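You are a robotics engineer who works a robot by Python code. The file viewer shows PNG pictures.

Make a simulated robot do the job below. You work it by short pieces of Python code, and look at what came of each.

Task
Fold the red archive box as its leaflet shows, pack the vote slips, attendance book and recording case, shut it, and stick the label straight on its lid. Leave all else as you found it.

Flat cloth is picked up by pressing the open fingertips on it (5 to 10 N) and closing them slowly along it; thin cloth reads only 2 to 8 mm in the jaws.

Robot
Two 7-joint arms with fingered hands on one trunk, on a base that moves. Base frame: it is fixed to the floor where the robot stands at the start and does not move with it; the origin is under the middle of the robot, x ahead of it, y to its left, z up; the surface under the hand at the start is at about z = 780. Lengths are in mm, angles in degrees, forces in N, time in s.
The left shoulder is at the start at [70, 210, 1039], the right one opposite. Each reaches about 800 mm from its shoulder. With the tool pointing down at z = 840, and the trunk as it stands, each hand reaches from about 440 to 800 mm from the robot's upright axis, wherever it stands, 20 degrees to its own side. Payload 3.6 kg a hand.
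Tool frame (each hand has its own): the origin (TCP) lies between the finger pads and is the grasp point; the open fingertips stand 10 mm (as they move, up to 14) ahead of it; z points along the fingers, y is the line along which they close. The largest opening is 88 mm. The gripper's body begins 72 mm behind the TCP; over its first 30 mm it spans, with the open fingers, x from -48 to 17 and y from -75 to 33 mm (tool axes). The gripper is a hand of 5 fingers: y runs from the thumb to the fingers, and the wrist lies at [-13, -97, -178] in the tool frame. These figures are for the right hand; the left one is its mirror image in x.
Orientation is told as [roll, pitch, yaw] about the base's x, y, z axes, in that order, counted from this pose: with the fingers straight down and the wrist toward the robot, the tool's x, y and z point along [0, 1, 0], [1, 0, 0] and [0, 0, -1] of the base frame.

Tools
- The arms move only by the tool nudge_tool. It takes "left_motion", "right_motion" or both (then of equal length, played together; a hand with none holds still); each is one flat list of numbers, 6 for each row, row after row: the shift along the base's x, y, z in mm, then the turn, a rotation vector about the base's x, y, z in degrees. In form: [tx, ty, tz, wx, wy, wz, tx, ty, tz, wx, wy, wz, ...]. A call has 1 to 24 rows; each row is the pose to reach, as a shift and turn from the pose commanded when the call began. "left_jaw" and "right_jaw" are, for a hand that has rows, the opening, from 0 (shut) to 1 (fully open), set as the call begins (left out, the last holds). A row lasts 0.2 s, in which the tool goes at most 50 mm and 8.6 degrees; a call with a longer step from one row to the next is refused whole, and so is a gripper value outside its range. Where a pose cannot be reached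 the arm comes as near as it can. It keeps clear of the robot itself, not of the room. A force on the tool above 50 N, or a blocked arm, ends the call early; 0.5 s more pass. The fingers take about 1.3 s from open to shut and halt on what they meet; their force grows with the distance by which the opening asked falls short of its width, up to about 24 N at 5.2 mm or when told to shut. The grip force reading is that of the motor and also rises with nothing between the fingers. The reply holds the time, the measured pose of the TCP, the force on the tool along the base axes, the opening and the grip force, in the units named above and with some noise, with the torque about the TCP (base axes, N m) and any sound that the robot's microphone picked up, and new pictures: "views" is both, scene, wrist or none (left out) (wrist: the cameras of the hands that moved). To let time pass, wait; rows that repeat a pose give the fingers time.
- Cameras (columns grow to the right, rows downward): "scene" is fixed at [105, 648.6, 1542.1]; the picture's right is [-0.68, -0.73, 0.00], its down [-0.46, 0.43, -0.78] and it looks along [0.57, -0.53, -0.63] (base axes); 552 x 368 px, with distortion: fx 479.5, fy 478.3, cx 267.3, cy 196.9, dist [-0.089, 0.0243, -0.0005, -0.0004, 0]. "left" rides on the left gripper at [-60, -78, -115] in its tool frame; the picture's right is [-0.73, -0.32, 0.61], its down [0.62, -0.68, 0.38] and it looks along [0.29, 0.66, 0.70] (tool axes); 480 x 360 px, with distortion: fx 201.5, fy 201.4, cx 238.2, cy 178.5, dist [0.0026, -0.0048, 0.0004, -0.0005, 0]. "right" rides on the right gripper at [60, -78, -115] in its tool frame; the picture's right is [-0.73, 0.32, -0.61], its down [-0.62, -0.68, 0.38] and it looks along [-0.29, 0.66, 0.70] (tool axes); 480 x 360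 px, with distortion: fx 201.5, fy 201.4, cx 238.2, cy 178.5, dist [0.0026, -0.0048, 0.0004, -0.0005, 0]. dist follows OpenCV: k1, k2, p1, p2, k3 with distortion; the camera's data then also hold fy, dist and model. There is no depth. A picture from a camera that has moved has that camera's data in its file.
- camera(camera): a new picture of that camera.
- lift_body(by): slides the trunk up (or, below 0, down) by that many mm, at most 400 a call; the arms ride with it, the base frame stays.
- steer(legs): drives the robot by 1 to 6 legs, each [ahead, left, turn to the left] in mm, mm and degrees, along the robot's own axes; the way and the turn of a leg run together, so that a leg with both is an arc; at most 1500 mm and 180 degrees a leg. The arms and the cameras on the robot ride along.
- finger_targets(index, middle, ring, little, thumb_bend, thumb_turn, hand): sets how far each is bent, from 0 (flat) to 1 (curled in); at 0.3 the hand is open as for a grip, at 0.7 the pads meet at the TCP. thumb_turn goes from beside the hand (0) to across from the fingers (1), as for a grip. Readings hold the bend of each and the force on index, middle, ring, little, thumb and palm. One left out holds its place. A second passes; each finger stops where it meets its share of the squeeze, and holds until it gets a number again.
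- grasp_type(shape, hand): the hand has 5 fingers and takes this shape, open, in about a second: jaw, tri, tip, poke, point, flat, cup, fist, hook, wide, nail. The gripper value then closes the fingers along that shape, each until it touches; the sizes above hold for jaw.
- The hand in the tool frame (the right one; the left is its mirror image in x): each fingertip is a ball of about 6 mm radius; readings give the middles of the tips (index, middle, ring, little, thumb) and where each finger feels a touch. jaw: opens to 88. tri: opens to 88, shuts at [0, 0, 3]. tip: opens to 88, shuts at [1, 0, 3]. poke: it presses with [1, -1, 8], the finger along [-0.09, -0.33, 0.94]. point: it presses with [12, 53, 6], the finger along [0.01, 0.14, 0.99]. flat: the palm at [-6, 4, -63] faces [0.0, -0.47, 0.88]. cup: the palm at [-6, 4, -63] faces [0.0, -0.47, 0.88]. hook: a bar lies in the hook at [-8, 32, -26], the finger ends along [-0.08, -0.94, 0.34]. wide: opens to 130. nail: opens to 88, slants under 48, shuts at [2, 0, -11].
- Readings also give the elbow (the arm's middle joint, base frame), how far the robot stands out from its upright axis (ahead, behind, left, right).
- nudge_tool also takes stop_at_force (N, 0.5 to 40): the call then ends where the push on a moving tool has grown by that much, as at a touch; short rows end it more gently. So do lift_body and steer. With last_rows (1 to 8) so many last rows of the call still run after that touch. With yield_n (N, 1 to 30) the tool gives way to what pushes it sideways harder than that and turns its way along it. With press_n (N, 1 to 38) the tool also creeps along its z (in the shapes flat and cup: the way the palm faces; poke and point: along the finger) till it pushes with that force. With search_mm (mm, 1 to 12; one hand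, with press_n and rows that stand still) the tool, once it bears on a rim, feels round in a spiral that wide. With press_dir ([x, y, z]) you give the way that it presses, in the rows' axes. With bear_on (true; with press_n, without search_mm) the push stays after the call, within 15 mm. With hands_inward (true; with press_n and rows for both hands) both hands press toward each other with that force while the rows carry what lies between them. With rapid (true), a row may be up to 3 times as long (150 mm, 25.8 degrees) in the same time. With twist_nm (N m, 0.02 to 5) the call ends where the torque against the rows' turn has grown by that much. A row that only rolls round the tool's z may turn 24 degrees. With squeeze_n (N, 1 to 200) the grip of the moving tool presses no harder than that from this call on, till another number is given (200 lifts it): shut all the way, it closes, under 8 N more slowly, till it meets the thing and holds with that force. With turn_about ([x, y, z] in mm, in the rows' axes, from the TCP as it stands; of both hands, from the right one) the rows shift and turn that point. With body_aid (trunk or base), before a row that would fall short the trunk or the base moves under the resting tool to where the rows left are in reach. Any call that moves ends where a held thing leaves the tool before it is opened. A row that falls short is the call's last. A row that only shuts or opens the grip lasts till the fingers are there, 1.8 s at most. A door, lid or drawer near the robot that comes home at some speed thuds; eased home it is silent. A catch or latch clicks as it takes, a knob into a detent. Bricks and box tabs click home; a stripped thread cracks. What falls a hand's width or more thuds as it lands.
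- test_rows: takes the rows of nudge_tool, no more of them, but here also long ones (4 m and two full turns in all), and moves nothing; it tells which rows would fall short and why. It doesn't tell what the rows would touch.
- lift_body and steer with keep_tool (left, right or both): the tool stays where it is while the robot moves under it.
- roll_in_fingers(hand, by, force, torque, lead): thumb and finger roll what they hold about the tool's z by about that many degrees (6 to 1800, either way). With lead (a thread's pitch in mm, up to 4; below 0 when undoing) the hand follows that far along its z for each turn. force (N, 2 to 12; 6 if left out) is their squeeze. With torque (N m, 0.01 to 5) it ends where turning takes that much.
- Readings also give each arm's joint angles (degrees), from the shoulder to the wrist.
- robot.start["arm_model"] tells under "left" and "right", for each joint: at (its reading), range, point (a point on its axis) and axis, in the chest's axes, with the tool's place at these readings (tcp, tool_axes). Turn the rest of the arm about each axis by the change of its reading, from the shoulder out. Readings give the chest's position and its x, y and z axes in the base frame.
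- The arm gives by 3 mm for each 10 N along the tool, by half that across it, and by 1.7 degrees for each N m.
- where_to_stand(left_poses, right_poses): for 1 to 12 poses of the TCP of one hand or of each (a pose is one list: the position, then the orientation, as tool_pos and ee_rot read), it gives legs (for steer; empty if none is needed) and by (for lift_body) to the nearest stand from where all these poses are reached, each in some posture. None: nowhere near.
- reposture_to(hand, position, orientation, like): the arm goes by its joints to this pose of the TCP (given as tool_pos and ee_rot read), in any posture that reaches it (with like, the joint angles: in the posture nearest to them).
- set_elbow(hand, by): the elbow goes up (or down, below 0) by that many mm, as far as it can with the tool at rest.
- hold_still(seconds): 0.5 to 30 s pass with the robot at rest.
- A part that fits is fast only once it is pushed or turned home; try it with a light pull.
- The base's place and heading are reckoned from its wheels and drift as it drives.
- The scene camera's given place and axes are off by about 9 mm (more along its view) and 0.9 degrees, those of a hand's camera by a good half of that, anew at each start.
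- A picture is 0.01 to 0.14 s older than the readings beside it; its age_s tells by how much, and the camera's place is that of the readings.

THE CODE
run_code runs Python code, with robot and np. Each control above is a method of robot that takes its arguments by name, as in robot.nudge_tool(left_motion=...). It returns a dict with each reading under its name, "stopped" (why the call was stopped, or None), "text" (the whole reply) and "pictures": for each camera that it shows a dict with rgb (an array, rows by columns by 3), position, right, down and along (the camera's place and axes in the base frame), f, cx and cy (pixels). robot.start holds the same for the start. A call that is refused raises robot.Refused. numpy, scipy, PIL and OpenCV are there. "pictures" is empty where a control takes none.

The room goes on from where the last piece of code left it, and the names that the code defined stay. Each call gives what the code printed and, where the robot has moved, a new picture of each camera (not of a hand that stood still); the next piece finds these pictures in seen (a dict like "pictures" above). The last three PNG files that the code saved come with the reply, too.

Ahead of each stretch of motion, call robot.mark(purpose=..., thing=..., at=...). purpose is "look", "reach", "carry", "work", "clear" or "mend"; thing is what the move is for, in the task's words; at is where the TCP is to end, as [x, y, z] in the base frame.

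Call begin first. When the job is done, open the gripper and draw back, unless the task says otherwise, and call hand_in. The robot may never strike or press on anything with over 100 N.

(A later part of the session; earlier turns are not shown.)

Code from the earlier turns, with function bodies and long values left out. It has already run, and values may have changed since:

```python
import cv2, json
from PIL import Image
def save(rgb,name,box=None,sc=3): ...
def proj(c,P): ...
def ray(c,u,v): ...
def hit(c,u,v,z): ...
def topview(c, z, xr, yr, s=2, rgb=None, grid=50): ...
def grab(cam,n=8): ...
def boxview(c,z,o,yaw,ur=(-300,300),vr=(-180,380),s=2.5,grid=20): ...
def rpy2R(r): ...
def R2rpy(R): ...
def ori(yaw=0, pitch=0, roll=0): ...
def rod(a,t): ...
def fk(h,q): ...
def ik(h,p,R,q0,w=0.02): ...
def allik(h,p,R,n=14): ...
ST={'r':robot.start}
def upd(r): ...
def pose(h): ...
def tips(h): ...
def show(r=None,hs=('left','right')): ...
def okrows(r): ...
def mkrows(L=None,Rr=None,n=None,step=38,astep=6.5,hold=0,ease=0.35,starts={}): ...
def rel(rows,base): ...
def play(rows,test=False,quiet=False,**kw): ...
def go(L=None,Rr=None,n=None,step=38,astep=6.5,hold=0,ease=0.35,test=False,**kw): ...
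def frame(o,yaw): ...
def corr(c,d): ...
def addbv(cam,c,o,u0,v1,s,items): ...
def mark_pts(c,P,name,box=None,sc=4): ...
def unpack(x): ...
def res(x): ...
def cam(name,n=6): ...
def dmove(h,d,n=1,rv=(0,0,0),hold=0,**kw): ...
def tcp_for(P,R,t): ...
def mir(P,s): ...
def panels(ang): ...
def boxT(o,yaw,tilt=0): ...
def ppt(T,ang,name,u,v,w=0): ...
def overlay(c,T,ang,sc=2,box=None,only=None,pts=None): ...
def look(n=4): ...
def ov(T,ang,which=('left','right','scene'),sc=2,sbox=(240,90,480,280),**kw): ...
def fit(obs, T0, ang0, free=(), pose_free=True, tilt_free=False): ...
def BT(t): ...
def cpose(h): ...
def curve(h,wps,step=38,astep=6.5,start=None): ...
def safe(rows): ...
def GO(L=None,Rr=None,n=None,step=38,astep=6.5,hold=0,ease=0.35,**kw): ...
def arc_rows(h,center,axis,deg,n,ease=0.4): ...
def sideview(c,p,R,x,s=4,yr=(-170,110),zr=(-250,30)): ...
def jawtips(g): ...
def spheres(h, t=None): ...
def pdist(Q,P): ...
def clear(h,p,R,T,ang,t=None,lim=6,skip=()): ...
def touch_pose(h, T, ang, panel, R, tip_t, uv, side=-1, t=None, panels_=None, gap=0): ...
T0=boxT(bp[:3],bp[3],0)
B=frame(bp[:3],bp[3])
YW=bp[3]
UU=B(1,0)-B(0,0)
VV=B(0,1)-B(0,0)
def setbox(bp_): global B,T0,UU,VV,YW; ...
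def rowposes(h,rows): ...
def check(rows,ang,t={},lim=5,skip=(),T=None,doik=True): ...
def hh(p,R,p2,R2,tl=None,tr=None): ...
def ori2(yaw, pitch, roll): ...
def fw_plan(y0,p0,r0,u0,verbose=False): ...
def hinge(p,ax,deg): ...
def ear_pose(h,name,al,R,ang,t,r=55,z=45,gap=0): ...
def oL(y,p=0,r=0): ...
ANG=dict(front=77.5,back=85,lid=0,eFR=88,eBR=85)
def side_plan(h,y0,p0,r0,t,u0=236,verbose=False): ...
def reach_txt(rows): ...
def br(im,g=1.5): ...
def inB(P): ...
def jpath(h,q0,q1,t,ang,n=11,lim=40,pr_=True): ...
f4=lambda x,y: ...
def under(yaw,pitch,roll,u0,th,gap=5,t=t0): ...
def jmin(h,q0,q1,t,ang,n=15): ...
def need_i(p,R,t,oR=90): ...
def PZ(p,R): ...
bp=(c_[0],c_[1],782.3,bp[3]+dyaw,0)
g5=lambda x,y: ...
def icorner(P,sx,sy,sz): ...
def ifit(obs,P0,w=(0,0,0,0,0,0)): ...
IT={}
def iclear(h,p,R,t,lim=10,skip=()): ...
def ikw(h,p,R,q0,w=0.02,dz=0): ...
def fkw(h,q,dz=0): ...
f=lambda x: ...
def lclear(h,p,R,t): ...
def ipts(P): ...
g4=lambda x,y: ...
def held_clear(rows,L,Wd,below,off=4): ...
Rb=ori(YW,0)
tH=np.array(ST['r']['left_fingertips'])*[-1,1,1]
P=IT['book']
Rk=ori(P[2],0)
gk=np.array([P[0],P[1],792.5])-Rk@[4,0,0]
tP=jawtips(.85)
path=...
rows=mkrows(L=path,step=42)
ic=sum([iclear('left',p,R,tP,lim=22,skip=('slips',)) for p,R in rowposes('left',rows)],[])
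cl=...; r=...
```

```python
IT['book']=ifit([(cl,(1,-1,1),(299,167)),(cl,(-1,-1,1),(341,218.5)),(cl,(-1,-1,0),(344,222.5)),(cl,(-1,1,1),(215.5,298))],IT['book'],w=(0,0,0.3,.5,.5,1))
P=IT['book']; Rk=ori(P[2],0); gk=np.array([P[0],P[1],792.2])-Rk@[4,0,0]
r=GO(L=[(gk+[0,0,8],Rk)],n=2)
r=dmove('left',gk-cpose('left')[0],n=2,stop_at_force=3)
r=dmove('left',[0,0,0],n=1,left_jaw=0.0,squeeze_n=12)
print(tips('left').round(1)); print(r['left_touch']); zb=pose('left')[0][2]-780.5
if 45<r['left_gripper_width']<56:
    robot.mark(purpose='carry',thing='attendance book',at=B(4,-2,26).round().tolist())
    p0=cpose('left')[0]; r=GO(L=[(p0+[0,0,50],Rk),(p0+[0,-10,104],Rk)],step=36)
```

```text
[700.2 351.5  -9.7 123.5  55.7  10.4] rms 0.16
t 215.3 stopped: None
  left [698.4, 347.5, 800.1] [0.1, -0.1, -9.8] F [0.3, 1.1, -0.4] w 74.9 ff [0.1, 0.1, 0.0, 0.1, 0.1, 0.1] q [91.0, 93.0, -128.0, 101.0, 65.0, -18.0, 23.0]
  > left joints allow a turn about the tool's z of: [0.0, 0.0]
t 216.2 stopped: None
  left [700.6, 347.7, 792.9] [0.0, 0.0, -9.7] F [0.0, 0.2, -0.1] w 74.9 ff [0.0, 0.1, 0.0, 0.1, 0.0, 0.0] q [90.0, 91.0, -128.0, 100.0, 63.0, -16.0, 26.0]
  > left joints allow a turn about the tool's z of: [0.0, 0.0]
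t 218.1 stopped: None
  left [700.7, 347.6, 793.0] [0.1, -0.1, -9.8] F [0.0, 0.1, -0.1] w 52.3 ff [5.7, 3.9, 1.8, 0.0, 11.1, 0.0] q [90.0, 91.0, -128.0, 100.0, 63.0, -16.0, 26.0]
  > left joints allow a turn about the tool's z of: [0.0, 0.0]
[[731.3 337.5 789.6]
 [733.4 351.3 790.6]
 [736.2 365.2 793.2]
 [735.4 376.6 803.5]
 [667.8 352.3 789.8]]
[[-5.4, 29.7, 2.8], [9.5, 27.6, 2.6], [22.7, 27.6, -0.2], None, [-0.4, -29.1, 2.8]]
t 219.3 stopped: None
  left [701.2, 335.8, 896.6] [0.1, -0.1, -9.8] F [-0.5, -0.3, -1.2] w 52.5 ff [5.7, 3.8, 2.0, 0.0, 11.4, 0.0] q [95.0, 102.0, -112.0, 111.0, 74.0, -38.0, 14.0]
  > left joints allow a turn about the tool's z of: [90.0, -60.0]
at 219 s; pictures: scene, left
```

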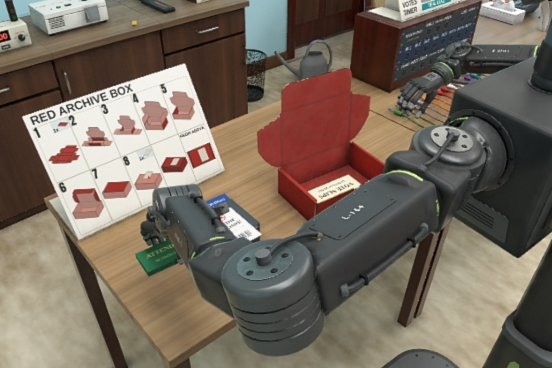

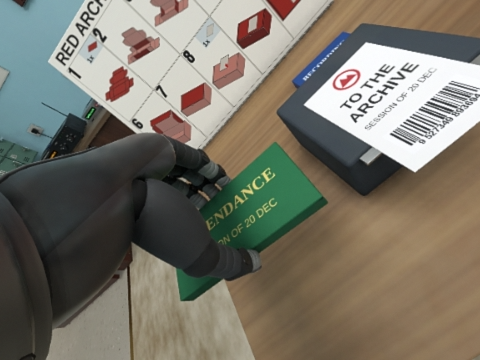

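```python
LV4=cam('left',10); tH=np.array(ST['r']['left_fingertips'])*[-1,1,1]
path=[(np.array([705,200,906.]),Rk),(B(-80,-4,120),Rb),(B(4,-2,92),Rb),(B(4,-2,36),Rb)]
rows=mkrows(L=path,step=42); check(rows,ANG,t={'left':tH},lim=14); hc=held_clear(rows,124,56,12.5); print(hc)
r=play(safe(rows))
if not r['stopped']:
    r=dmove('left',[0,0,-14],n=3,stop_at_force=2.5)
print(inB(pose('left')[0]).round(1))
```

```text
15 rows; every row is in reach
left fingertips at the last pose, as now bent (base frame): [[720.0, -146.0, 815.0], [723.0, -131.0, 815.0], [725.0, -119.0, 818.0], [724.0, -106.0, 828.0], [657.0, -129.0, 815.0]]
{'disp': 35}
t 223.5 stopped: None
  left [689.7, -137.9, 819.0] [0.0, -0.1, -10.7] F [0.3, 0.2, -0.7] w 52.2 ff [5.9, 3.4, 1.5, 0.1, 10.7, 0.0] q [87.0, 17.0, -121.0, 110.0, 35.0, -70.0, 112.0]
  > left joints allow a turn about the tool's z of: [70.0, -110.0]
t 224.8 stopped: stopped in row 3 (left hand): the force on the tool changed by as much as was asked; the commanded pose now lies on the row's line, as far along as the tool got
  left [689.4, -135.3, 810.9] [0.1, 0.0, -10.7] F [0.5, 0.2, 0.2] w 52.2 ff [5.8, 3.9, 1.5, 0.1, 11.7, 0.0] q [86.0, 17.0, -122.0, 109.0, 34.0, -69.0, 112.0]
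  > left joints allow a turn about the tool's z of: [70.0, -110.0]
  > stopped in row 3 (left hand): the force on the tool changed by as much as was asked; the commanded pose now lies on the row's line, as far along as the tool got
[[ 2.8 -3.9 28.6]]
at 225 s; pictures: scene, left
```

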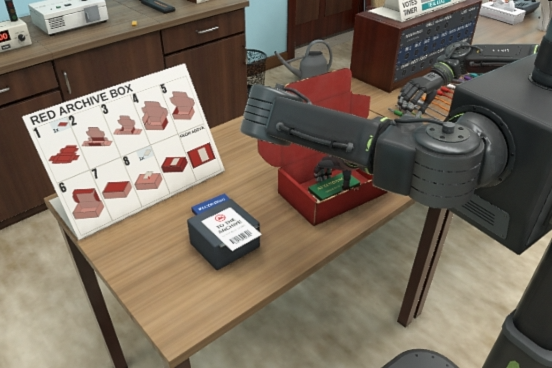

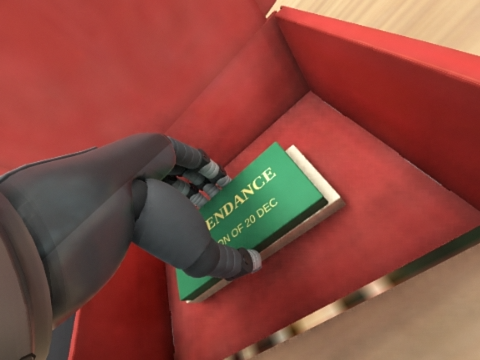

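```python
P=IT['case']; Rc=ori(P[2],0); gc=np.array([P[0],P[1],793.0])-Rc@[4,0,0]; tP=jawtips(.8)
print(iclear('left',gc,Rc,tP,lim=30,skip=('slips','book')))
robot.mark(purpose='clear',thing='attendance book',at=B(4,-2,100).round().tolist())
r=dmove('left',[0,0,0],n=1,left_jaw=0.8)
path=[(B(3,-3,66),Rb),(B(-14,-3,102),Rb),(B(-120,-6,114),Rb),(B(-245,20,118),Rc),(gc+[-4,2,95],Rc),(gc+[1,0,40],Rc)]
rows=mkrows(L=path,step=40); check(rows,ANG,t={'left':tP},lim=15)
ic=sum([iclear('left',p,R,tP,lim=20,skip=('slips','book')) for p,R in rowposes('left',rows)],[]); print(ic)
```

```text
['case:iT+7', 'disp:t+14']
t 225.9 stopped: None
  left [689.4, -135.4, 810.9] [0.1, -0.1, -10.7] F [0.2, 0.6, 0.3] w 70.7 ff [0.1, 0.0, 0.0, 0.1, 0.0, 0.0] q [86.0, 17.0, -122.0, 109.0, 34.0, -69.0, 112.0]
  > left joints allow a turn about the tool's z of: [70.0, -110.0]
13 rows; every row is in reach
left fingertips at the last pose, as now bent (base frame): [[890.0, 116.0, 828.0], [892.0, 129.0, 829.0], [894.0, 143.0, 831.0], [894.0, 155.0, 844.0], [808.0, 133.0, 830.0]]
['disp:tT+17', 'disp:t+15']
at 226 s; pictures: scene, left
```

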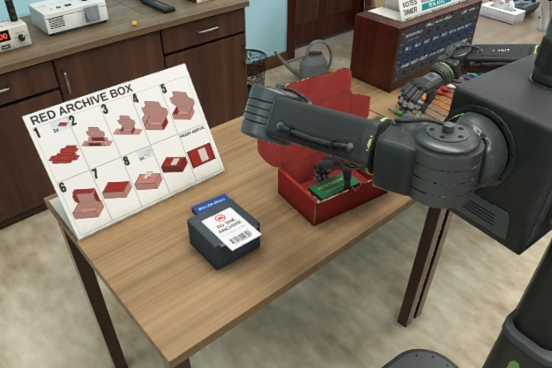

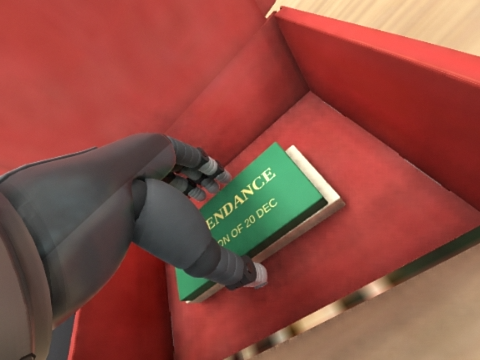

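```python
robot.mark(purpose='reach',thing='recording case',at=gc.round().tolist())
r=play(safe(rows))
cl=cam('left',8); LV5=cl; im=cv2.resize(cl['rgb'],None,fx=2,fy=2,interpolation=cv2.INTER_CUBIC)
for u,v in proj(cl,np.vstack([ipts(IT['case']),ipts(IT['disp'])])): cv2.drawMarker(im,(int((u+.5)*2),int((v+.5)*2)),(255,0,0),cv2.MARKER_CROSS,8,1)
Image.fromarray(im).save('a.png')
```

```text
t 229.8 stopped: None
  left [852.3, 126.1, 831.2] [-0.2, 0.2, -8.7] F [-0.5, -0.6, -0.6] w 69.7 ff [0.0, 0.0, 0.0, 0.0, 0.0, 0.0] q [92.0, 51.0, -124.0, 90.0, 50.0, -34.0, 67.0]
  > left joints allow a turn about the tool's z of: [10.0, -110.0]
at 230 s; pictures: scene, left, a.png
```

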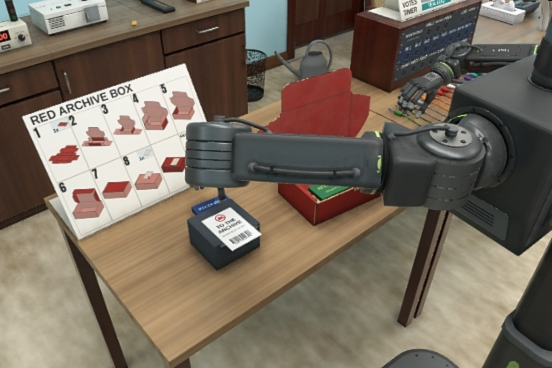

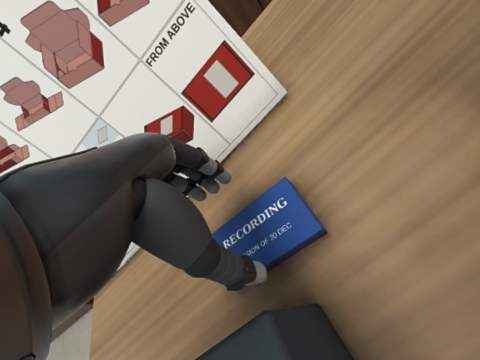

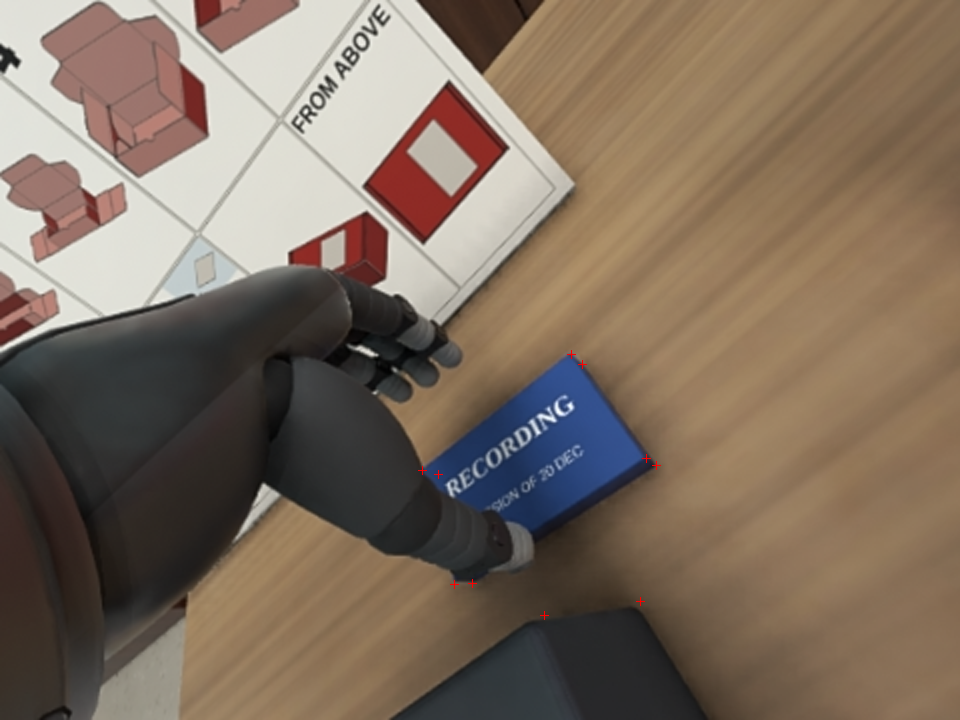

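```python
r=GO(L=[(gc+[0,0,8],Rc)],n=2)
r=dmove('left',gc-cpose('left')[0],n=2,stop_at_force=3)
r=dmove('left',[0,0,0],n=1,left_jaw=0.0,squeeze_n=12)
print(tips('left').round(1)); print(r['left_touch']); zb=pose('left')[0][2]-780.5
if 45<r['left_gripper_width']<56:
    robot.mark(purpose='carry',thing='recording case',at=B(4,-2,39).round().tolist())
    p0=cpose('left')[0]; r=GO(L=[(p0+[2,0,55],Rc),(p0+[-4,0,112],Rc)],step=36)
```

```text
t 230.6 stopped: None
  left [848.1, 126.5, 802.3] [0.3, 0.1, -8.1] F [-0.1, 0.4, -0.5] w 69.7 ff [0.0, 0.0, 0.0, 0.0, 0.0, 0.0] q [87.0, 50.0, -122.0, 88.0, 44.0, -33.0, 72.0]
  > left joints allow a turn about the tool's z of: [20.0, -110.0]
t 231.5 stopped: None
  left [848.4, 127.3, 792.8] [0.3, 0.1, -8.1] F [-0.1, 0.7, -1.5] w 69.7 ff [0.0, 0.0, 0.1, 0.0, 0.1, 0.0] q [86.0, 49.0, -122.0, 87.0, 44.0, -32.0, 72.0]
  > left joints allow a turn about the tool's z of: [20.0, -110.0]
t 233.0 stopped: None
  left [848.2, 127.2, 792.6] [0.3, 0.1, -8.1] F [0.0, -0.6, 0.1] w 50.9 ff [4.9, 3.2, 1.8, 0.1, 10.0, 0.1] q [86.0, 49.0, -122.0, 87.0, 44.0, -32.0, 72.0]
  > left joints allow a turn about the tool's z of: [20.0, -110.0]
[[879.1 118.3 789.6]
 [881.  132.5 789.9]
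 [883.5 145.8 791.4]
 [882.4 158.3 802.7]
 [816.8 130.7 789.8]]
[[-5.0, 28.4, 2.6], [10.0, 27.9, 3.3], [23.8, 27.9, 1.3], None, [-0.6, -28.1, 3.0]]
t 234.4 stopped: None
  left [844.0, 125.8, 904.9] [0.2, -0.3, -8.6] F [0.1, -0.5, 0.1] w 50.3 ff [6.1, 3.7, 1.5, 0.1, 11.2, 0.0] q [100.0, 56.0, -121.0, 98.0, 57.0, -41.0, 61.0]
  > left joints allow a turn about the tool's z of: [20.0, -100.0]
at 234 s; pictures: scene, left
```

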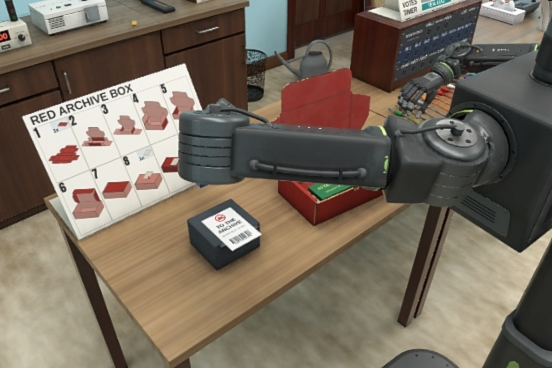

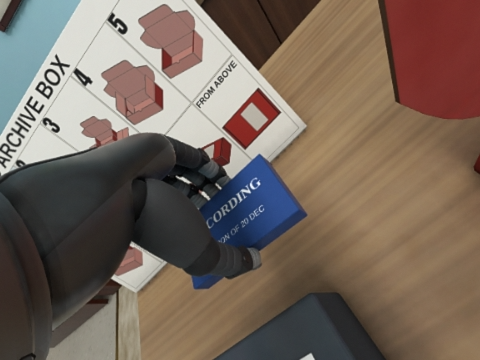

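```python
tH=np.array(ST['r']['left_fingertips'])*[-1,1,1]
path=[(B(-250,22,124),Rb),(B(-90,-4,120),Rb),(B(3,-3,95),Rb),(B(3,-3,49),Rb)]
rows=mkrows(L=path,step=40); check(rows,ANG,t={'left':tH},lim=18); hc=held_clear(rows,95,56,12.5); print(hc)
if all(v>15 for v in hc.values()):
    r=play(safe(rows))
    if not r['stopped']:
        r=dmove('left',[0,0,-15],n=3,stop_at_force=2.5)
    print(inB(pose('left')[0]).round(1))
```

```text
12 rows; every row is in reach
left fingertips at the last pose, as now bent (base frame): [[721.0, -146.0, 828.0], [724.0, -132.0, 828.0], [727.0, -118.0, 830.0], [725.0, -104.0, 841.0], [659.0, -129.0, 828.0]]
{'disp': 41}
t 237.6 stopped: None
  left [691.4, -134.7, 831.4] [-0.5, 0.2, -11.5] F [0.4, 0.2, 0.1] w 50.7 ff [5.9, 3.5, 1.7, 0.0, 11.0, 0.0] q [86.0, 20.0, -118.0, 110.0, 35.0, -70.0, 108.0]
  > left joints allow a turn about the tool's z of: [70.0, -110.0]
t 238.8 stopped: stopped in row 3 (left hand): the force on the tool changed by as much as was asked; the commanded pose now lies on the row's line, as far along as the tool got
  left [692.4, -135.2, 824.5] [-0.5, 0.2, -11.5] F [0.1, 0.0, -0.6] w 50.7 ff [6.0, 3.5, 1.8, 0.1, 11.1, 0.0] q [85.0, 19.0, -118.0, 110.0, 34.0, -70.0, 108.0]
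  > left joints allow a turn about the tool's z of: [70.0, -110.0]
  > stopped in row 3 (left hand): the force on the tool changed by as much as was asked; the commanded pose now lies on the row's line, as far along as the tool got
[[ 2.1 -1.  42.2]]
at 239 s; pictures: scene, left
```

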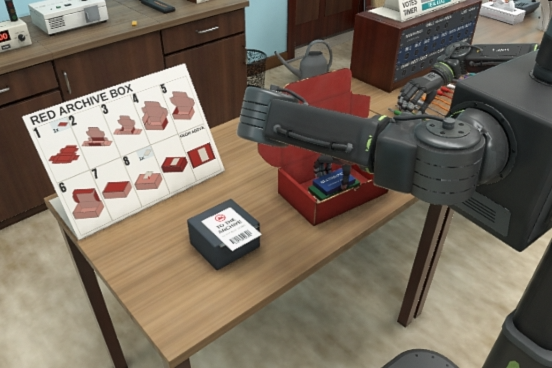

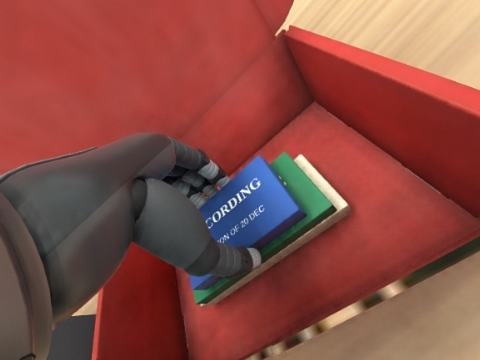

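```python
CH=np.array(ST['r']['chest position']); CA=np.array(ST['r']['chest axes']).T
ANG.update(back=84.5,lid=0,tuck=0,dL=0,dR=0)
def PP(ang,k,u,v,w=0): return (T0@panels(ang)[k][0]@[u,v,w,1])[:3]
print(inB(PP(ANG,'tuck',-30,340,-1)).round(1),inB(PP(ANG,'tuck',-30,359,-1)).round(1))
ql=np.array(ST['r']['left_joint angles']); qr=np.array(ST['r']['right_joint angles'])
for pt in (0,10,20):
    R=ori(YW,pt); p=tcp_for(PP(ANG,'tuck',-30,340,-1),R,[0,0,3])
    for q0 in (ql,[70,30,-80,100,60,-50,60]):
        q,e,mg=ikw('left',p,R,q0); print('L',pt,q.round(),round(e,1),round(mg))
    p=tcp_for(PP(ANG,'tuck',10,342,-1),R,[0,0,3])
    print('R',[(q.round().tolist(),round(mg)) for q,e,mg in allik('right',CA.T@(p-CH),CA.T@R,n=8)])
for al,th in [(96,92),(70,97),(45,100),(20,100)]:
    a=dict(ANG,lid=95.5-al,tuck=th)
    for pt in (60,):
        R=ori(YW,pt); p=tcp_for(PP(a,'tuck',10,338,-8),R,[0,6,3])
        print(al,th,inB(p).round(),[(q.round().tolist(),round(mg)) for q,e,mg in allik('right',CA.T@(p-CH),CA.T@R,n=8)])
```

```text
[[-30.  101.3 261.8]] [[-30.  103.1 280.7]]
L 0 [ 116.   23. -115.   99.   74.  -61.   79.] 0.0 20
L 0 [ 116.   23. -115.   99.   74.  -61.   79.] 0.0 20
R [([120.0, 14.0, -119.0, 95.0, 79.0, -63.0, 89.0], 18)]
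L 10 [ 116.   25. -116.  107.   58.  -62.   91.] 0.0 19
L 10 [ 115.   25. -116.  107.   58.  -62.   91.] 0.0 19
R [([121.0, 14.0, -121.0, 102.0, 65.0, -64.0, 102.0], 17), ([122.0, 13.0, -122.0, 102.0, -115.0, 63.0, -78.0], 18)]
L 20 [ 115.   25. -119.  113.   43.  -65.  104.] 0.0 16
L 20 [ 115.   25. -118.  113.   43.  -65.  103.] 0.0 16
R [([122.0, 12.0, -125.0, 108.0, 52.0, -67.0, 115.0], 14)]
96 92 [[ 10.  49. 222.]] [([9.0, 2.0, -46.0, 117.0, 114.0, 56.0, -124.0], 25), ([9.0, 1.0, -45.0, 117.0, -66.0, -55.0, 55.0], 24)]
70 97 [[ 10. -15. 190.]] [([-4.0, 3.0, -49.0, 122.0, -79.0, -53.0, 61.0], 22), ([-4.0, 3.0, -49.0, 122.0, 101.0, 53.0, -119.0], 22)]
45 100 [[ 10. -56. 138.]] [([-13.0, 5.0, -51.0, 118.0, -94.0, -52.0, 76.0], 26), ([-13.0, 5.0, -50.0, 118.0, 86.0, 51.0, -104.0], 26)]
20 100 [[ 10. -73.  75.]] [([-21.0, 1.0, -44.0, 107.0, 67.0, 46.0, -85.0], 24), ([-15.0, 7.0, -51.0, 107.0, -105.0, -54.0, 92.0], 27)]
at 239 s; pictures: none, as the robot has not moved
```

```python
Rp=ori(YW,6); gp=tcp_for(PP(ANG,'tuck',-30,338,-1),Rp,[0,0,3]); tP=jawtips(.8)
pathL=[(B(0,-2,85),Rb),(B(-12,8,190),Rb),(B(-26,40,296),Rp),(B(-30,88,308),Rp),(gp+[0,0,36],Rp)]
rows=mkrows(L=pathL,step=42); check(rows,ANG,t={'left':tP},lim=14)
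print(reach_txt(mkrows(L=pathL+[(gp,Rp)],step=42)))
PT0=np.array([[12,52.5,0],[-7.4,-7.4,-44.4],[-20.7,-8.8,-47.7],[-30.7,-9,-50],[16.5,28.3,-21.6]])
def flap_plan(h,r=44,vp=246,oris=None,t=PT0,ang=None,verbose=True):
    s=1 if h=='right' else -1; k='d'+('R' if s>0 else 'L'); out=[]; ang=ang or ANG
    for th,(y,pt) in oris:
        R=ori(YW+s*y,pt); a=dict(ang); a[k]=th
        p=tcp_for(PP(a,k,s*(108.4+r),vp,-2-6),R,t[0]*[s,1,1]); out.append((p,R))
        if verbose: print(th,inB(p)[0].round(),clear(h,p,R,T0,a,t=t,lim=14))
    return out
oris=[(0,(98,40)),(22,(95,40)),(45,(90,40)),(68,(82,40)),(90,(72,40)),(112,(62,40)),(137,(52,40))]
FR=flap_plan('right',oris=oris)
q=qr
for p,R in FR:
    q,e,mg=ikw('right',p,R,q); print(q.round(),round(e,1),round(mg),round(hh(gp,Rp,p,R,jawtips(0),PT0)))
print(reach_txt(mkrows(Rr=[(FR[0][0]+UU*40+VV*12,FR[0][1])]+FR)))
```

```text
9 rows; every row is in reach
left fingertips at the last pose, as now bent (base frame): [[828.0, -133.0, 1082.0], [830.0, -118.0, 1081.0], [831.0, -106.0, 1085.0], [830.0, -92.0, 1094.0], [766.0, -117.0, 1075.0]]
every row is in reach
0 [191. 117. 134.] ['dR:iT+0@(152,246,-8)']
22 [191.  98. 135.] ['dR:iT+0@(152,246,-8)']
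45 [185.  78. 137.] ['dR:iT+0@(152,246,-8)']
68 [173.  61. 138.] ['dR:iT-0@(152,246,-8)']
90 [157.  47. 139.] ['dR:iT+0@(152,246,-8)']
112 [140.  41. 139.] ['dR:iT-0@(152,246,-8)']
137 [120.  42. 138.] ['dR:iT+0@(152,246,-8)']
[  77.   37. -107.   45.   -1.   81.   66.] 6.0 0 188
[ 73.  44. -97.  55.  -8.  75.  70.] 0.2 6 189
[ 68.  52. -89.  70. -13.  64.  74.] 0.0 17 184
[ 57.  58. -76.  85. -20.  49.  80.] 0.0 32 175
[ 48.  62. -69.  99. -24.  32.  85.] 0.0 45 163
[ 48.  64. -73. 109. -20.  13.  82.] 0.0 35 149
[ 41.  62. -68. 116.  10.  -4.  52.] 0.0 28 133
right hand would fall short: row 3, 4, 5 (row 3: joint 6 at its end (1 is at the shoulder); short by 29.0 mm and 4.0 degrees; another posture of the arm reaches the last pose; with body_aid the robot looks for a place from which the rows are in reach)
at 239 s; pictures: scene
```

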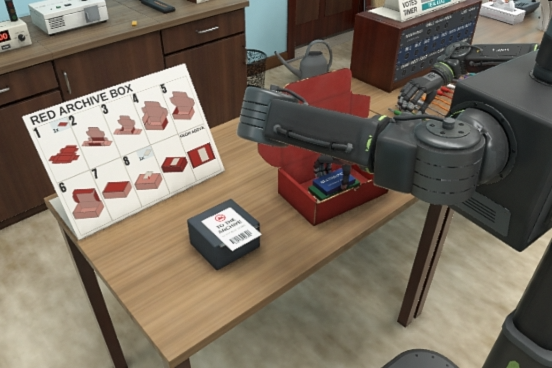

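```python
def flap_plan(h,oris,r=44,vp=246,t=PT0,ang=None,verbose=True):
    s=1 if h=='right' else -1; k='d'+('R' if s>0 else 'L'); out=[]; ang=ang or ANG
    for th,(y,pt) in oris:
        R=ori(YW+s*y,pt); a=dict(ang); a[k]=th
        p=touch_pose(h,T0,a,k,R,t[0]*[s,1,1],(s*(108.4+r),vp),t=t); out.append((p,R))
        if verbose: print(th,inB(p)[0].round(),clear(h,p,R,T0,a,t=t,lim=14))
    return out
for y0,pt in [(84,32),(80,36)]:
    oris=[(0,(y0,pt)),(22,(y0,pt)),(45,(y0-2,pt)),(68,(y0-6,pt)),(90,(68,pt)),(112,(60,pt)),(137,(50,pt))]
    FR=flap_plan('right',oris)
    pre=[(FR[0][0]+UU*55-VV*30,FR[0][1]),(FR[0][0]+UU*42+VV*8,FR[0][1]),(FR[0][0]+UU*5+VV*10,FR[0][1])]
    rows=mkrows(Rr=pre,step=20); check(rows,ANG,t={'right':PT0},lim=8)
    print(reach_txt(mkrows(Rr=pre+FR)))
```

```text
0 [198. 109. 139.] ['dR:i+0@(169,269,-9)']
22 [197.  90. 141.] ['dR:iT+0@(152,246,-8)']
45 [190.  72. 143.] ['dR:iT-0@(152,246,-8)']
68 [177.  57. 144.] ['dR:iT+0@(152,246,-8)']
90 [161.  43. 145.] ['dR:iT+0@(152,246,-8)']
112 [143.  37. 145.] ['dR:iT-0@(152,246,-8)']
137 [123.  38. 144.] ['dR:iT+0@(152,246,-8)']
8 rows; every row is in reach
right fingertips at the last pose, as now bent (base frame): [[774.0, -332.0, 932.0], [787.0, -335.0, 932.0], [800.0, -341.0, 934.0], [811.0, -349.0, 944.0], [766.0, -373.0, 906.0]]
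every row is in reach
0 [196. 108. 136.] ['dR:i+0@(170,267,-9)']
22 [196.  87. 138.] ['dR:iT+0@(152,246,-8)']
45 [189.  69. 140.] ['dR:iT-0@(152,246,-8)']
68 [176.  54. 141.] ['dR:iT+0@(152,246,-8)']
90 [159.  44. 142.] ['dR:iT+0@(152,246,-8)']
112 [141.  38. 142.] ['dR:iT-0@(152,246,-8)']
137 [121.  39. 141.] ['dR:iT+0@(152,246,-8)']
8 rows; every row is in reach
right fingertips at the last pose, as now bent (base frame): [[774.0, -331.0, 931.0], [787.0, -335.0, 930.0], [800.0, -342.0, 932.0], [810.0, -351.0, 942.0], [764.0, -369.0, 902.0]]
every row is in reach
at 239 s; pictures: scene
```

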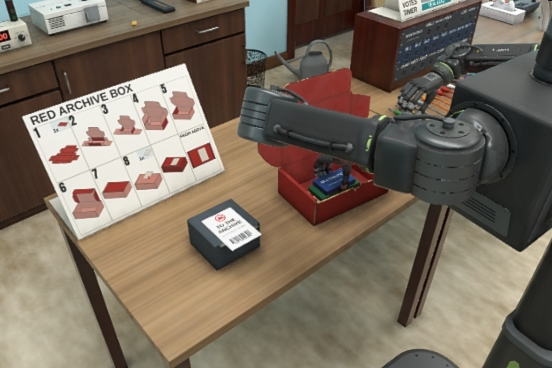

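```python
oris=[(0,(82,34)),(22,(82,34)),(45,(80,34)),(68,(75,34)),(90,(68,34)),(112,(60,34)),(137,(50,34))]
FR=flap_plan('right',oris,verbose=False)
robot.mark(purpose='clear',thing='recording case',at=B(0,-2,85).round().tolist())
r=dmove('left',[0,0,0],n=1,left_jaw=0.8)
r=upd(robot.grasp_type(shape='point',hand='right')); print(r['right_fingertips'])
pathL=[(B(1,-2,85),Rb),(B(-12,6,190),Rb),(B(-26,36,296),Rp),(B(-30,80,314),Rp),(gp+[0,0,42],Rp)]
rows=mkrows(L=pathL,Rr=[(FR[0][0]+UU*48+VV*6,FR[0][1])],step=38); check(rows,ANG,t={'left':tP,'right':PT0},lim=14)
robot.mark(purpose='reach',thing='lid of the red archive box (top flap and right dust flap)',at=gp.round().tolist())
r=play(safe(rows))
look(); ov(T0,ANG,sbox=(200,40,440,230))
```

```text
t 240.2 stopped: None
  left [692.6, -135.4, 824.5] [-0.5, 0.2, -11.5] F [-0.2, -0.1, -0.7] w 71.7 ff [0.0, 0.1, 0.0, 0.0, 0.0, 0.0] q [85.0, 19.0, -119.0, 110.0, 34.0, -70.0, 108.0]
  > left joints allow a turn about the tool's z of: [70.0, -110.0]
[[11.1, 52.5, 0.9], [-8.3, -5.9, -45.9], [-21.1, -7.6, -50.1], [-32.3, -8.4, -51.2], [15.4, 27.3, -20.8]]
hand-hand min 153
9 rows; every row is in reach
left fingertips at the last pose, as now bent (base frame): [[836.0, -134.0, 1087.0], [839.0, -121.0, 1088.0], [842.0, -107.0, 1092.0], [841.0, -95.0, 1103.0], [756.0, -114.0, 1080.0]]
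right fingertips at the last pose, as now bent (base frame): [[763.0, -350.0, 948.0], [757.0, -426.0, 955.0], [768.0, -434.0, 957.0], [778.0, -439.0, 958.0], [748.0, -379.0, 953.0]]
t 244.7 stopped: None
  left [796.3, -121.6, 1085.4] [0.1, -5.8, -10.8] F [-0.6, -0.2, 0.8] w 72.2 ff [0.0, 0.1, 0.0, 0.1, 0.0, 0.0] q [119.0, 25.0, -112.0, 103.0, 70.0, -64.0, 82.0]
  right [760.1, -395.5, 920.4] [0.0, -34.1, 71.2] F [1.0, 0.7, -0.4] w 0.1 ff [0.0, 0.1, 0.0, 0.0, 0.1, 0.0] q [62.0, 53.0, -74.0, 63.0, -26.0, 66.0, 82.0]
  > left joints allow a turn about the tool's z of: [110.0, -80.0]
  > right joints allow a turn about the tool's z of: [60.0, -10.0]
at 245 s; pictures: scene, right, left, a.png, b.png, c.png
```

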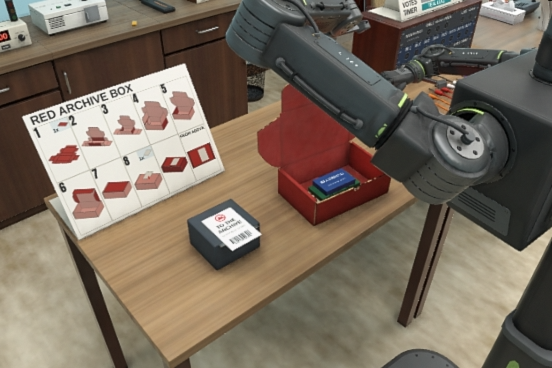

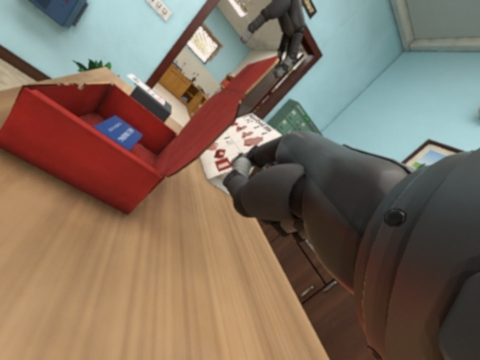

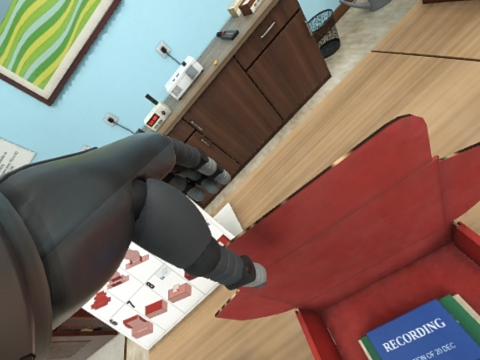

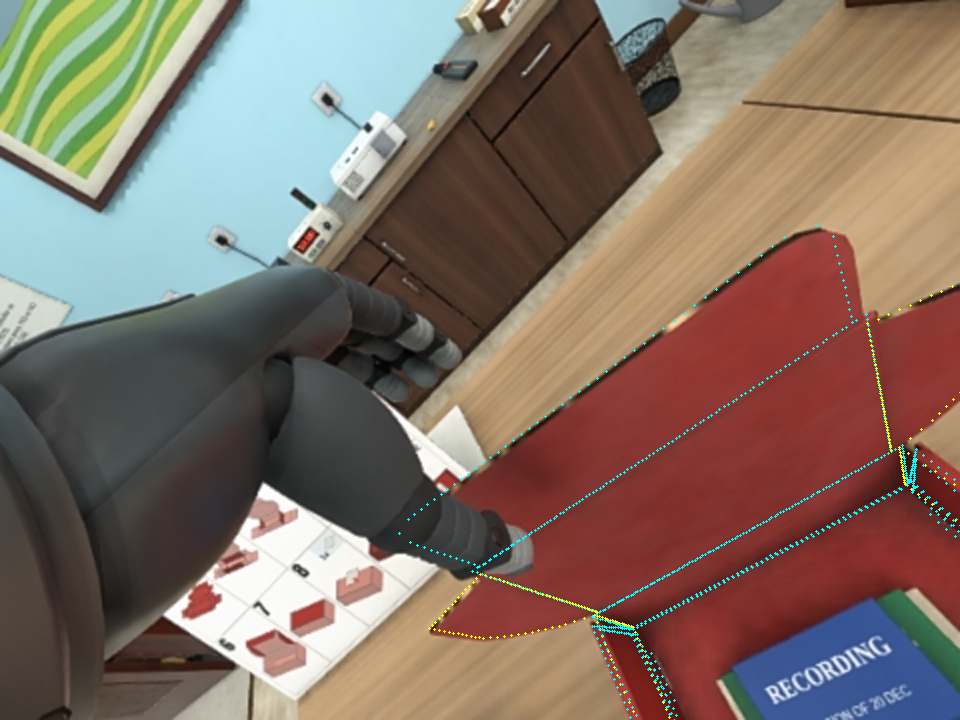

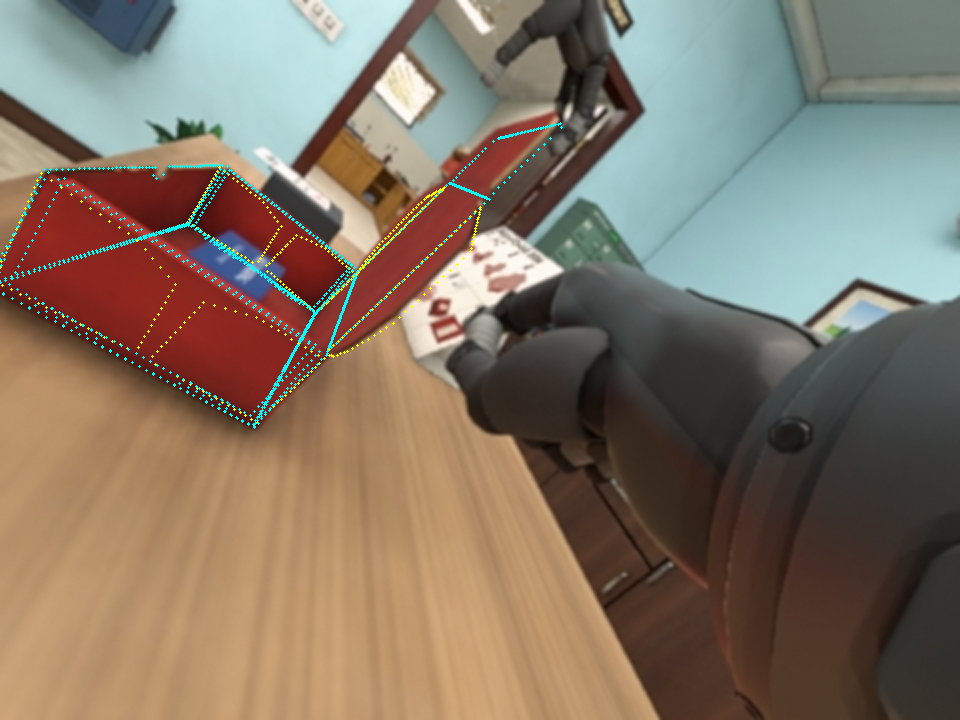

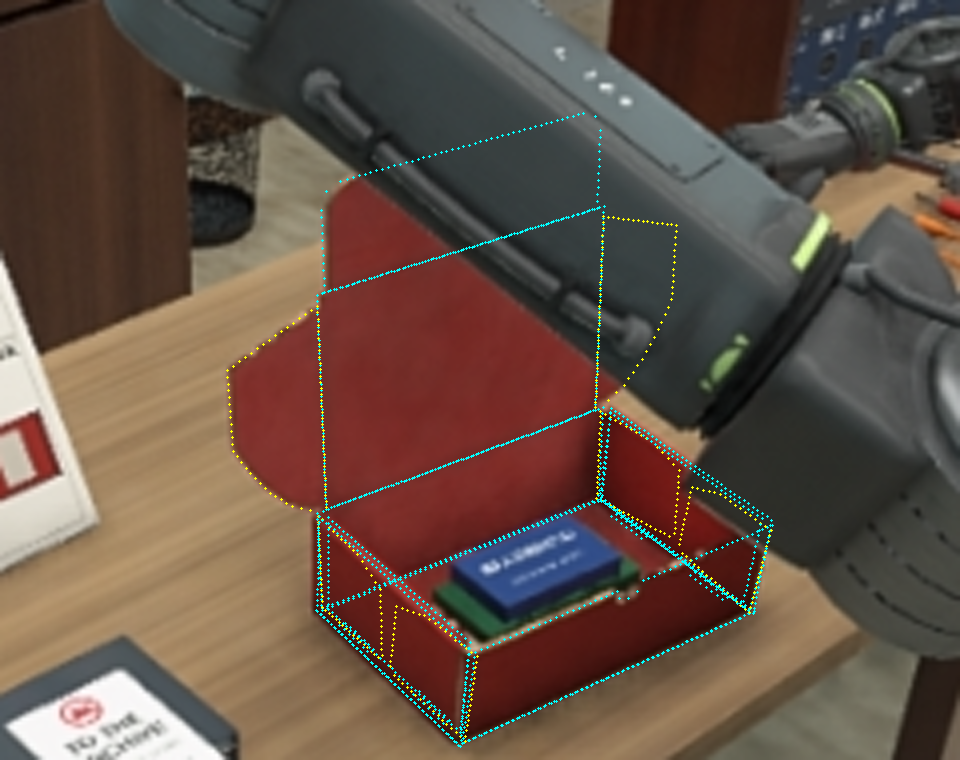

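```python
ANG['lid']=1.0
gp=tcp_for(PP(ANG,'tuck',-30,337,-1),Rp,[0,0,3]); FR=flap_plan('right',oris,verbose=False)
rows=mkrows(L=[(gp,Rp)],Rr=[(FR[0][0]+UU*25+VV*11,FR[0][1]),(FR[0][0]+VV*8,FR[0][1])],n=4); check(rows,ANG,t={'left':jawtips(.5),'right':PT0},lim=6)
r=play(rows,left_jaw=0.4)
r=dmove('left',[0,0,0],n=1,left_jaw=0.0,squeeze_n=18)
print(r['left_touch'],r['left_finger forces'])
if sum(r['left_finger forces'])>8:
    robot.mark(purpose='work',thing='right dust flap of the lid (fold)',at=FR[-1][0].round().tolist())
    r=GO(Rr=FR[:5],step=14); show()
    look(); ov(T0,dict(ANG,dR=90),sbox=(200,40,440,230))
```

```text
hand-hand min 188
4 rows; every row is in reach
left fingertips at the last pose, as now bent (base frame): [[835.0, -135.0, 1048.0], [839.0, -122.0, 1047.0], [841.0, -108.0, 1051.0], [840.0, -96.0, 1062.0], [755.0, -115.0, 1039.0]]
right fingertips at the last pose, as now bent (base frame): [[772.0, -304.0, 947.0], [765.0, -380.0, 957.0], [776.0, -388.0, 959.0], [785.0, -394.0, 962.0], [757.0, -334.0, 953.0]]
t 246.3 stopped: None
  left [795.1, -121.9, 1045.1] [0.0, -6.1, -10.8] F [-0.4, 1.5, 0.6] w 34.8 ff [0.0, 0.0, 0.0, 0.1, 0.0, 0.0] q [116.0, 24.0, -115.0, 105.0, 64.0, -62.0, 88.0]
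  right [766.8, -348.2, 919.6] [0.0, -34.1, 71.2] F [0.1, -0.7, 0.6] w 0.1 ff [0.0, 0.0, 0.0, 0.1, 0.0, 0.1] q [62.0, 51.0, -75.0, 69.0, -28.0, 59.0, 86.0]
  > left joints allow a turn about the tool's z of: [120.0, -80.0]
  > right joints allow a turn about the tool's z of: [70.0, -30.0]
t 248.7 stopped: None
  left [795.3, -122.1, 1044.8] [0.0, -6.1, -10.9] F [-1.0, 0.5, 0.0] w 0.0 ff [8.1, 3.5, 3.1, 1.9, 16.8, 0.0] q [116.0, 24.0, -115.0, 105.0, 64.0, -62.0, 88.0]
  > left joints allow a turn about the tool's z of: [120.0, -80.0]
[[-7.3, 0.5, 2.3], [8.2, -1.2, 2.1], [22.8, -0.5, -0.2], [35.4, -0.2, -11.0], [-0.3, -2.9, 3.2]] [8.1, 3.5, 3.1, 1.9, 16.8, 0.0]
t 250.7 stopped: None
  right [704.5, -300.7, 926.8] [0.1, -33.9, 56.3] F [3.0, -4.7, 0.4] w 80.5 ff [4.9, 0.1, 0.0, 0.0, 0.1, 0.1] q [57.0, 66.0, -79.0, 106.0, -32.0, 23.0, 97.0]
  > right joints allow a turn about the tool's z of: [170.0, -280.0]
t 250.7 stopped: None
  left [794.7, -121.5, 1045.0] [0.1, -5.8, -11.3] F [-2.1, 5.6, -0.3] w 0.0 ff [1.8, 1.7, 6.1, 8.9, 21.7, 0.0] q [116.0, 24.0, -115.0, 105.0, 64.0, -62.0, 87.0]
  right [704.5, -300.7, 926.8] [0.1, -33.9, 56.3] F [3.0, -4.7, 0.4] w 80.5 ff [4.9, 0.1, 0.0, 0.0, 0.1, 0.1] q [57.0, 66.0, -79.0, 106.0, -32.0, 23.0, 97.0]
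  > right joints allow a turn about the tool's z of: [170.0, -280.0]
at 251 s; pictures: scene, right, left, a.png, b.png, c.png
```

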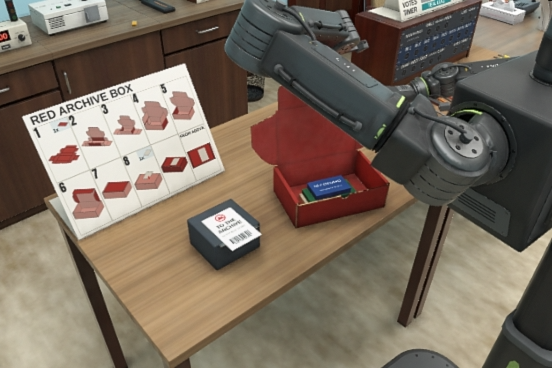

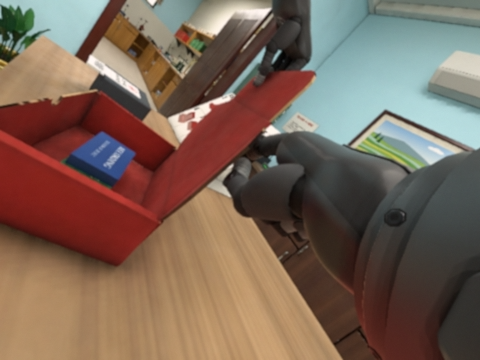

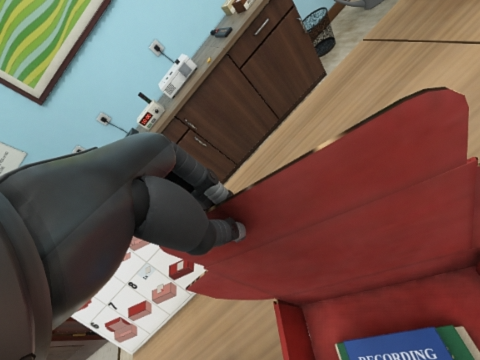

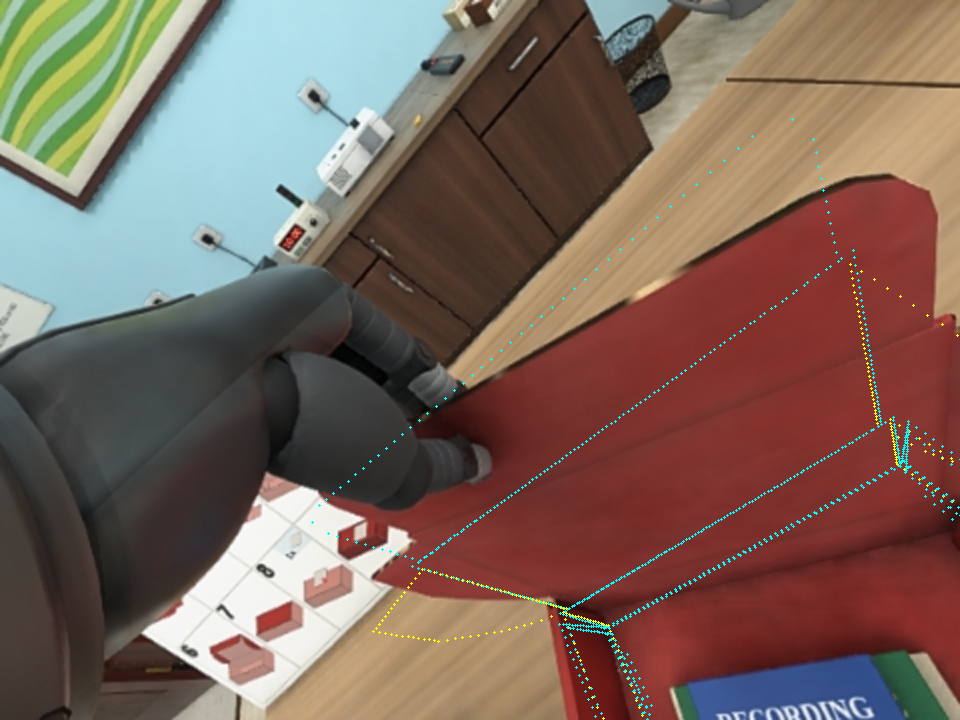

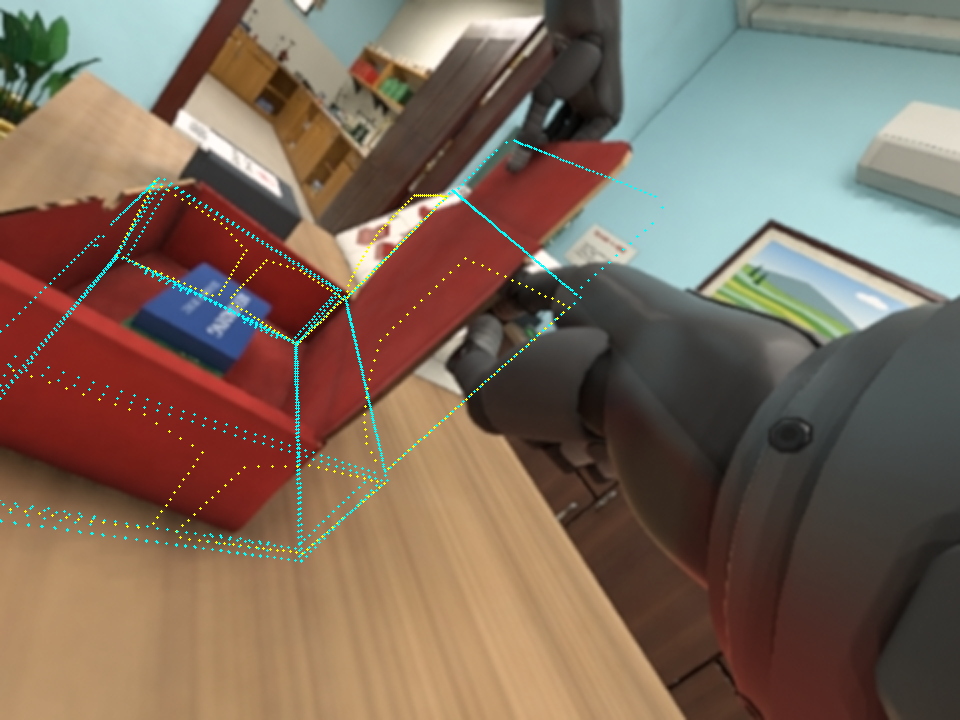

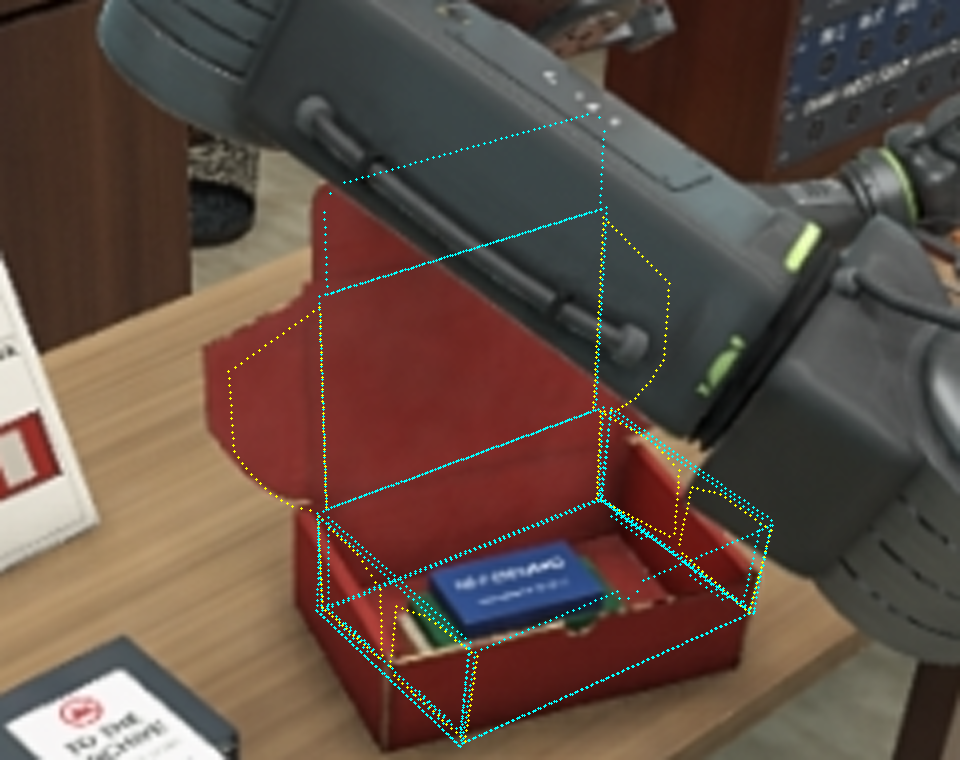

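```python
gsx=lambda x,y:(200+x/4-.375,40+y/4-.375)
obs=[('scene','base',-120.5,-78,*gsx(383,750)),('scene','base',120.5,-78,*gsx(739,664)),('scene','front',-115,-149,*gsx(388,661)),('scene','base',-120.5,78,*gsx(294,603)),
('scene','dL',-171.7,265,*gsx(203,349)),('scene','dL',-171.7,212,*gsx(208,425)),('right','base',120.5,78,118,265),('left','lid',103,294,468,159),('left','tuck',89,359,446,87),('left','lid',-108.4,149,276,300),('left','dL',-171.7,265,187,290)]
bp,a_=fit(obs,bp,ANG,free=['lid','tuck','back']); setbox(bp); Ti=np.linalg.inv(T0); ANG.update({k:a_[k] for k in ('lid','tuck','back')})
print(inB(tips('right')).round(1)); print(inB(tips('left')).round(1))
for th in range(0,90,5):
    print(th,clear('right',*pose('right'),T0,dict(ANG,dR=th),lim=3),end='; ')
ov(T0,dict(ANG,dR=35),sbox=(200,40,440,230))
```

```text
pose [ 688.5 -110.4  782.3  -24.4    0. ] {'lid': -8.5, 'tuck': 10.5, 'back': 89.9} res [ 0.9  0.   2.1  0.1  3.4 -1.3  1.  -1.6  1.6 -0.3  1.8  1.3 -0.2  6.8
  0.3  0.5 -1.   8.7  4.6 -0.7 -0.2 -3. ]
[[122.4  90.  174.7]
 [199.4  96.1 181.2]
 [205.1 108.4 183.1]
 [208.8 117.4 186.6]
 [154.2  79.4 177.8]]
[[-30.3 102.8 260.8]
 [-43.4 102.5 259.7]
 [-58.5 101.2 262. ]
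 [-70.8 101.2 272.2]
 [-33.5  91.9 258.6]]
0 ['dR:iT-5@(122,253,1)']; 5 ['dR:iT-7@(123,253,-1)']; 10 ['dR:i-7@(128,261,-1)']; 15 ['dR:tT-7@(156,254,-1)']; 20 ['dR:i-4@(127,261,-4)']; 25 ['dR:iT-3@(122,253,-5)']; 30 ['dR:iT-1@(121,253,-7)']; 35 ['dR:iT-0@(121,253,-8)']; 40 ['dR:iT+1@(120,253,-9)']; 45 ['dR:iT+2@(119,253,-10)']; 50 ['dR:iT+3@(119,253,-11)']; 55 []; 60 []; 65 []; 70 []; 75 []; 80 []; 85 [];
at 251 s; pictures: a.png, b.png, c.png
```

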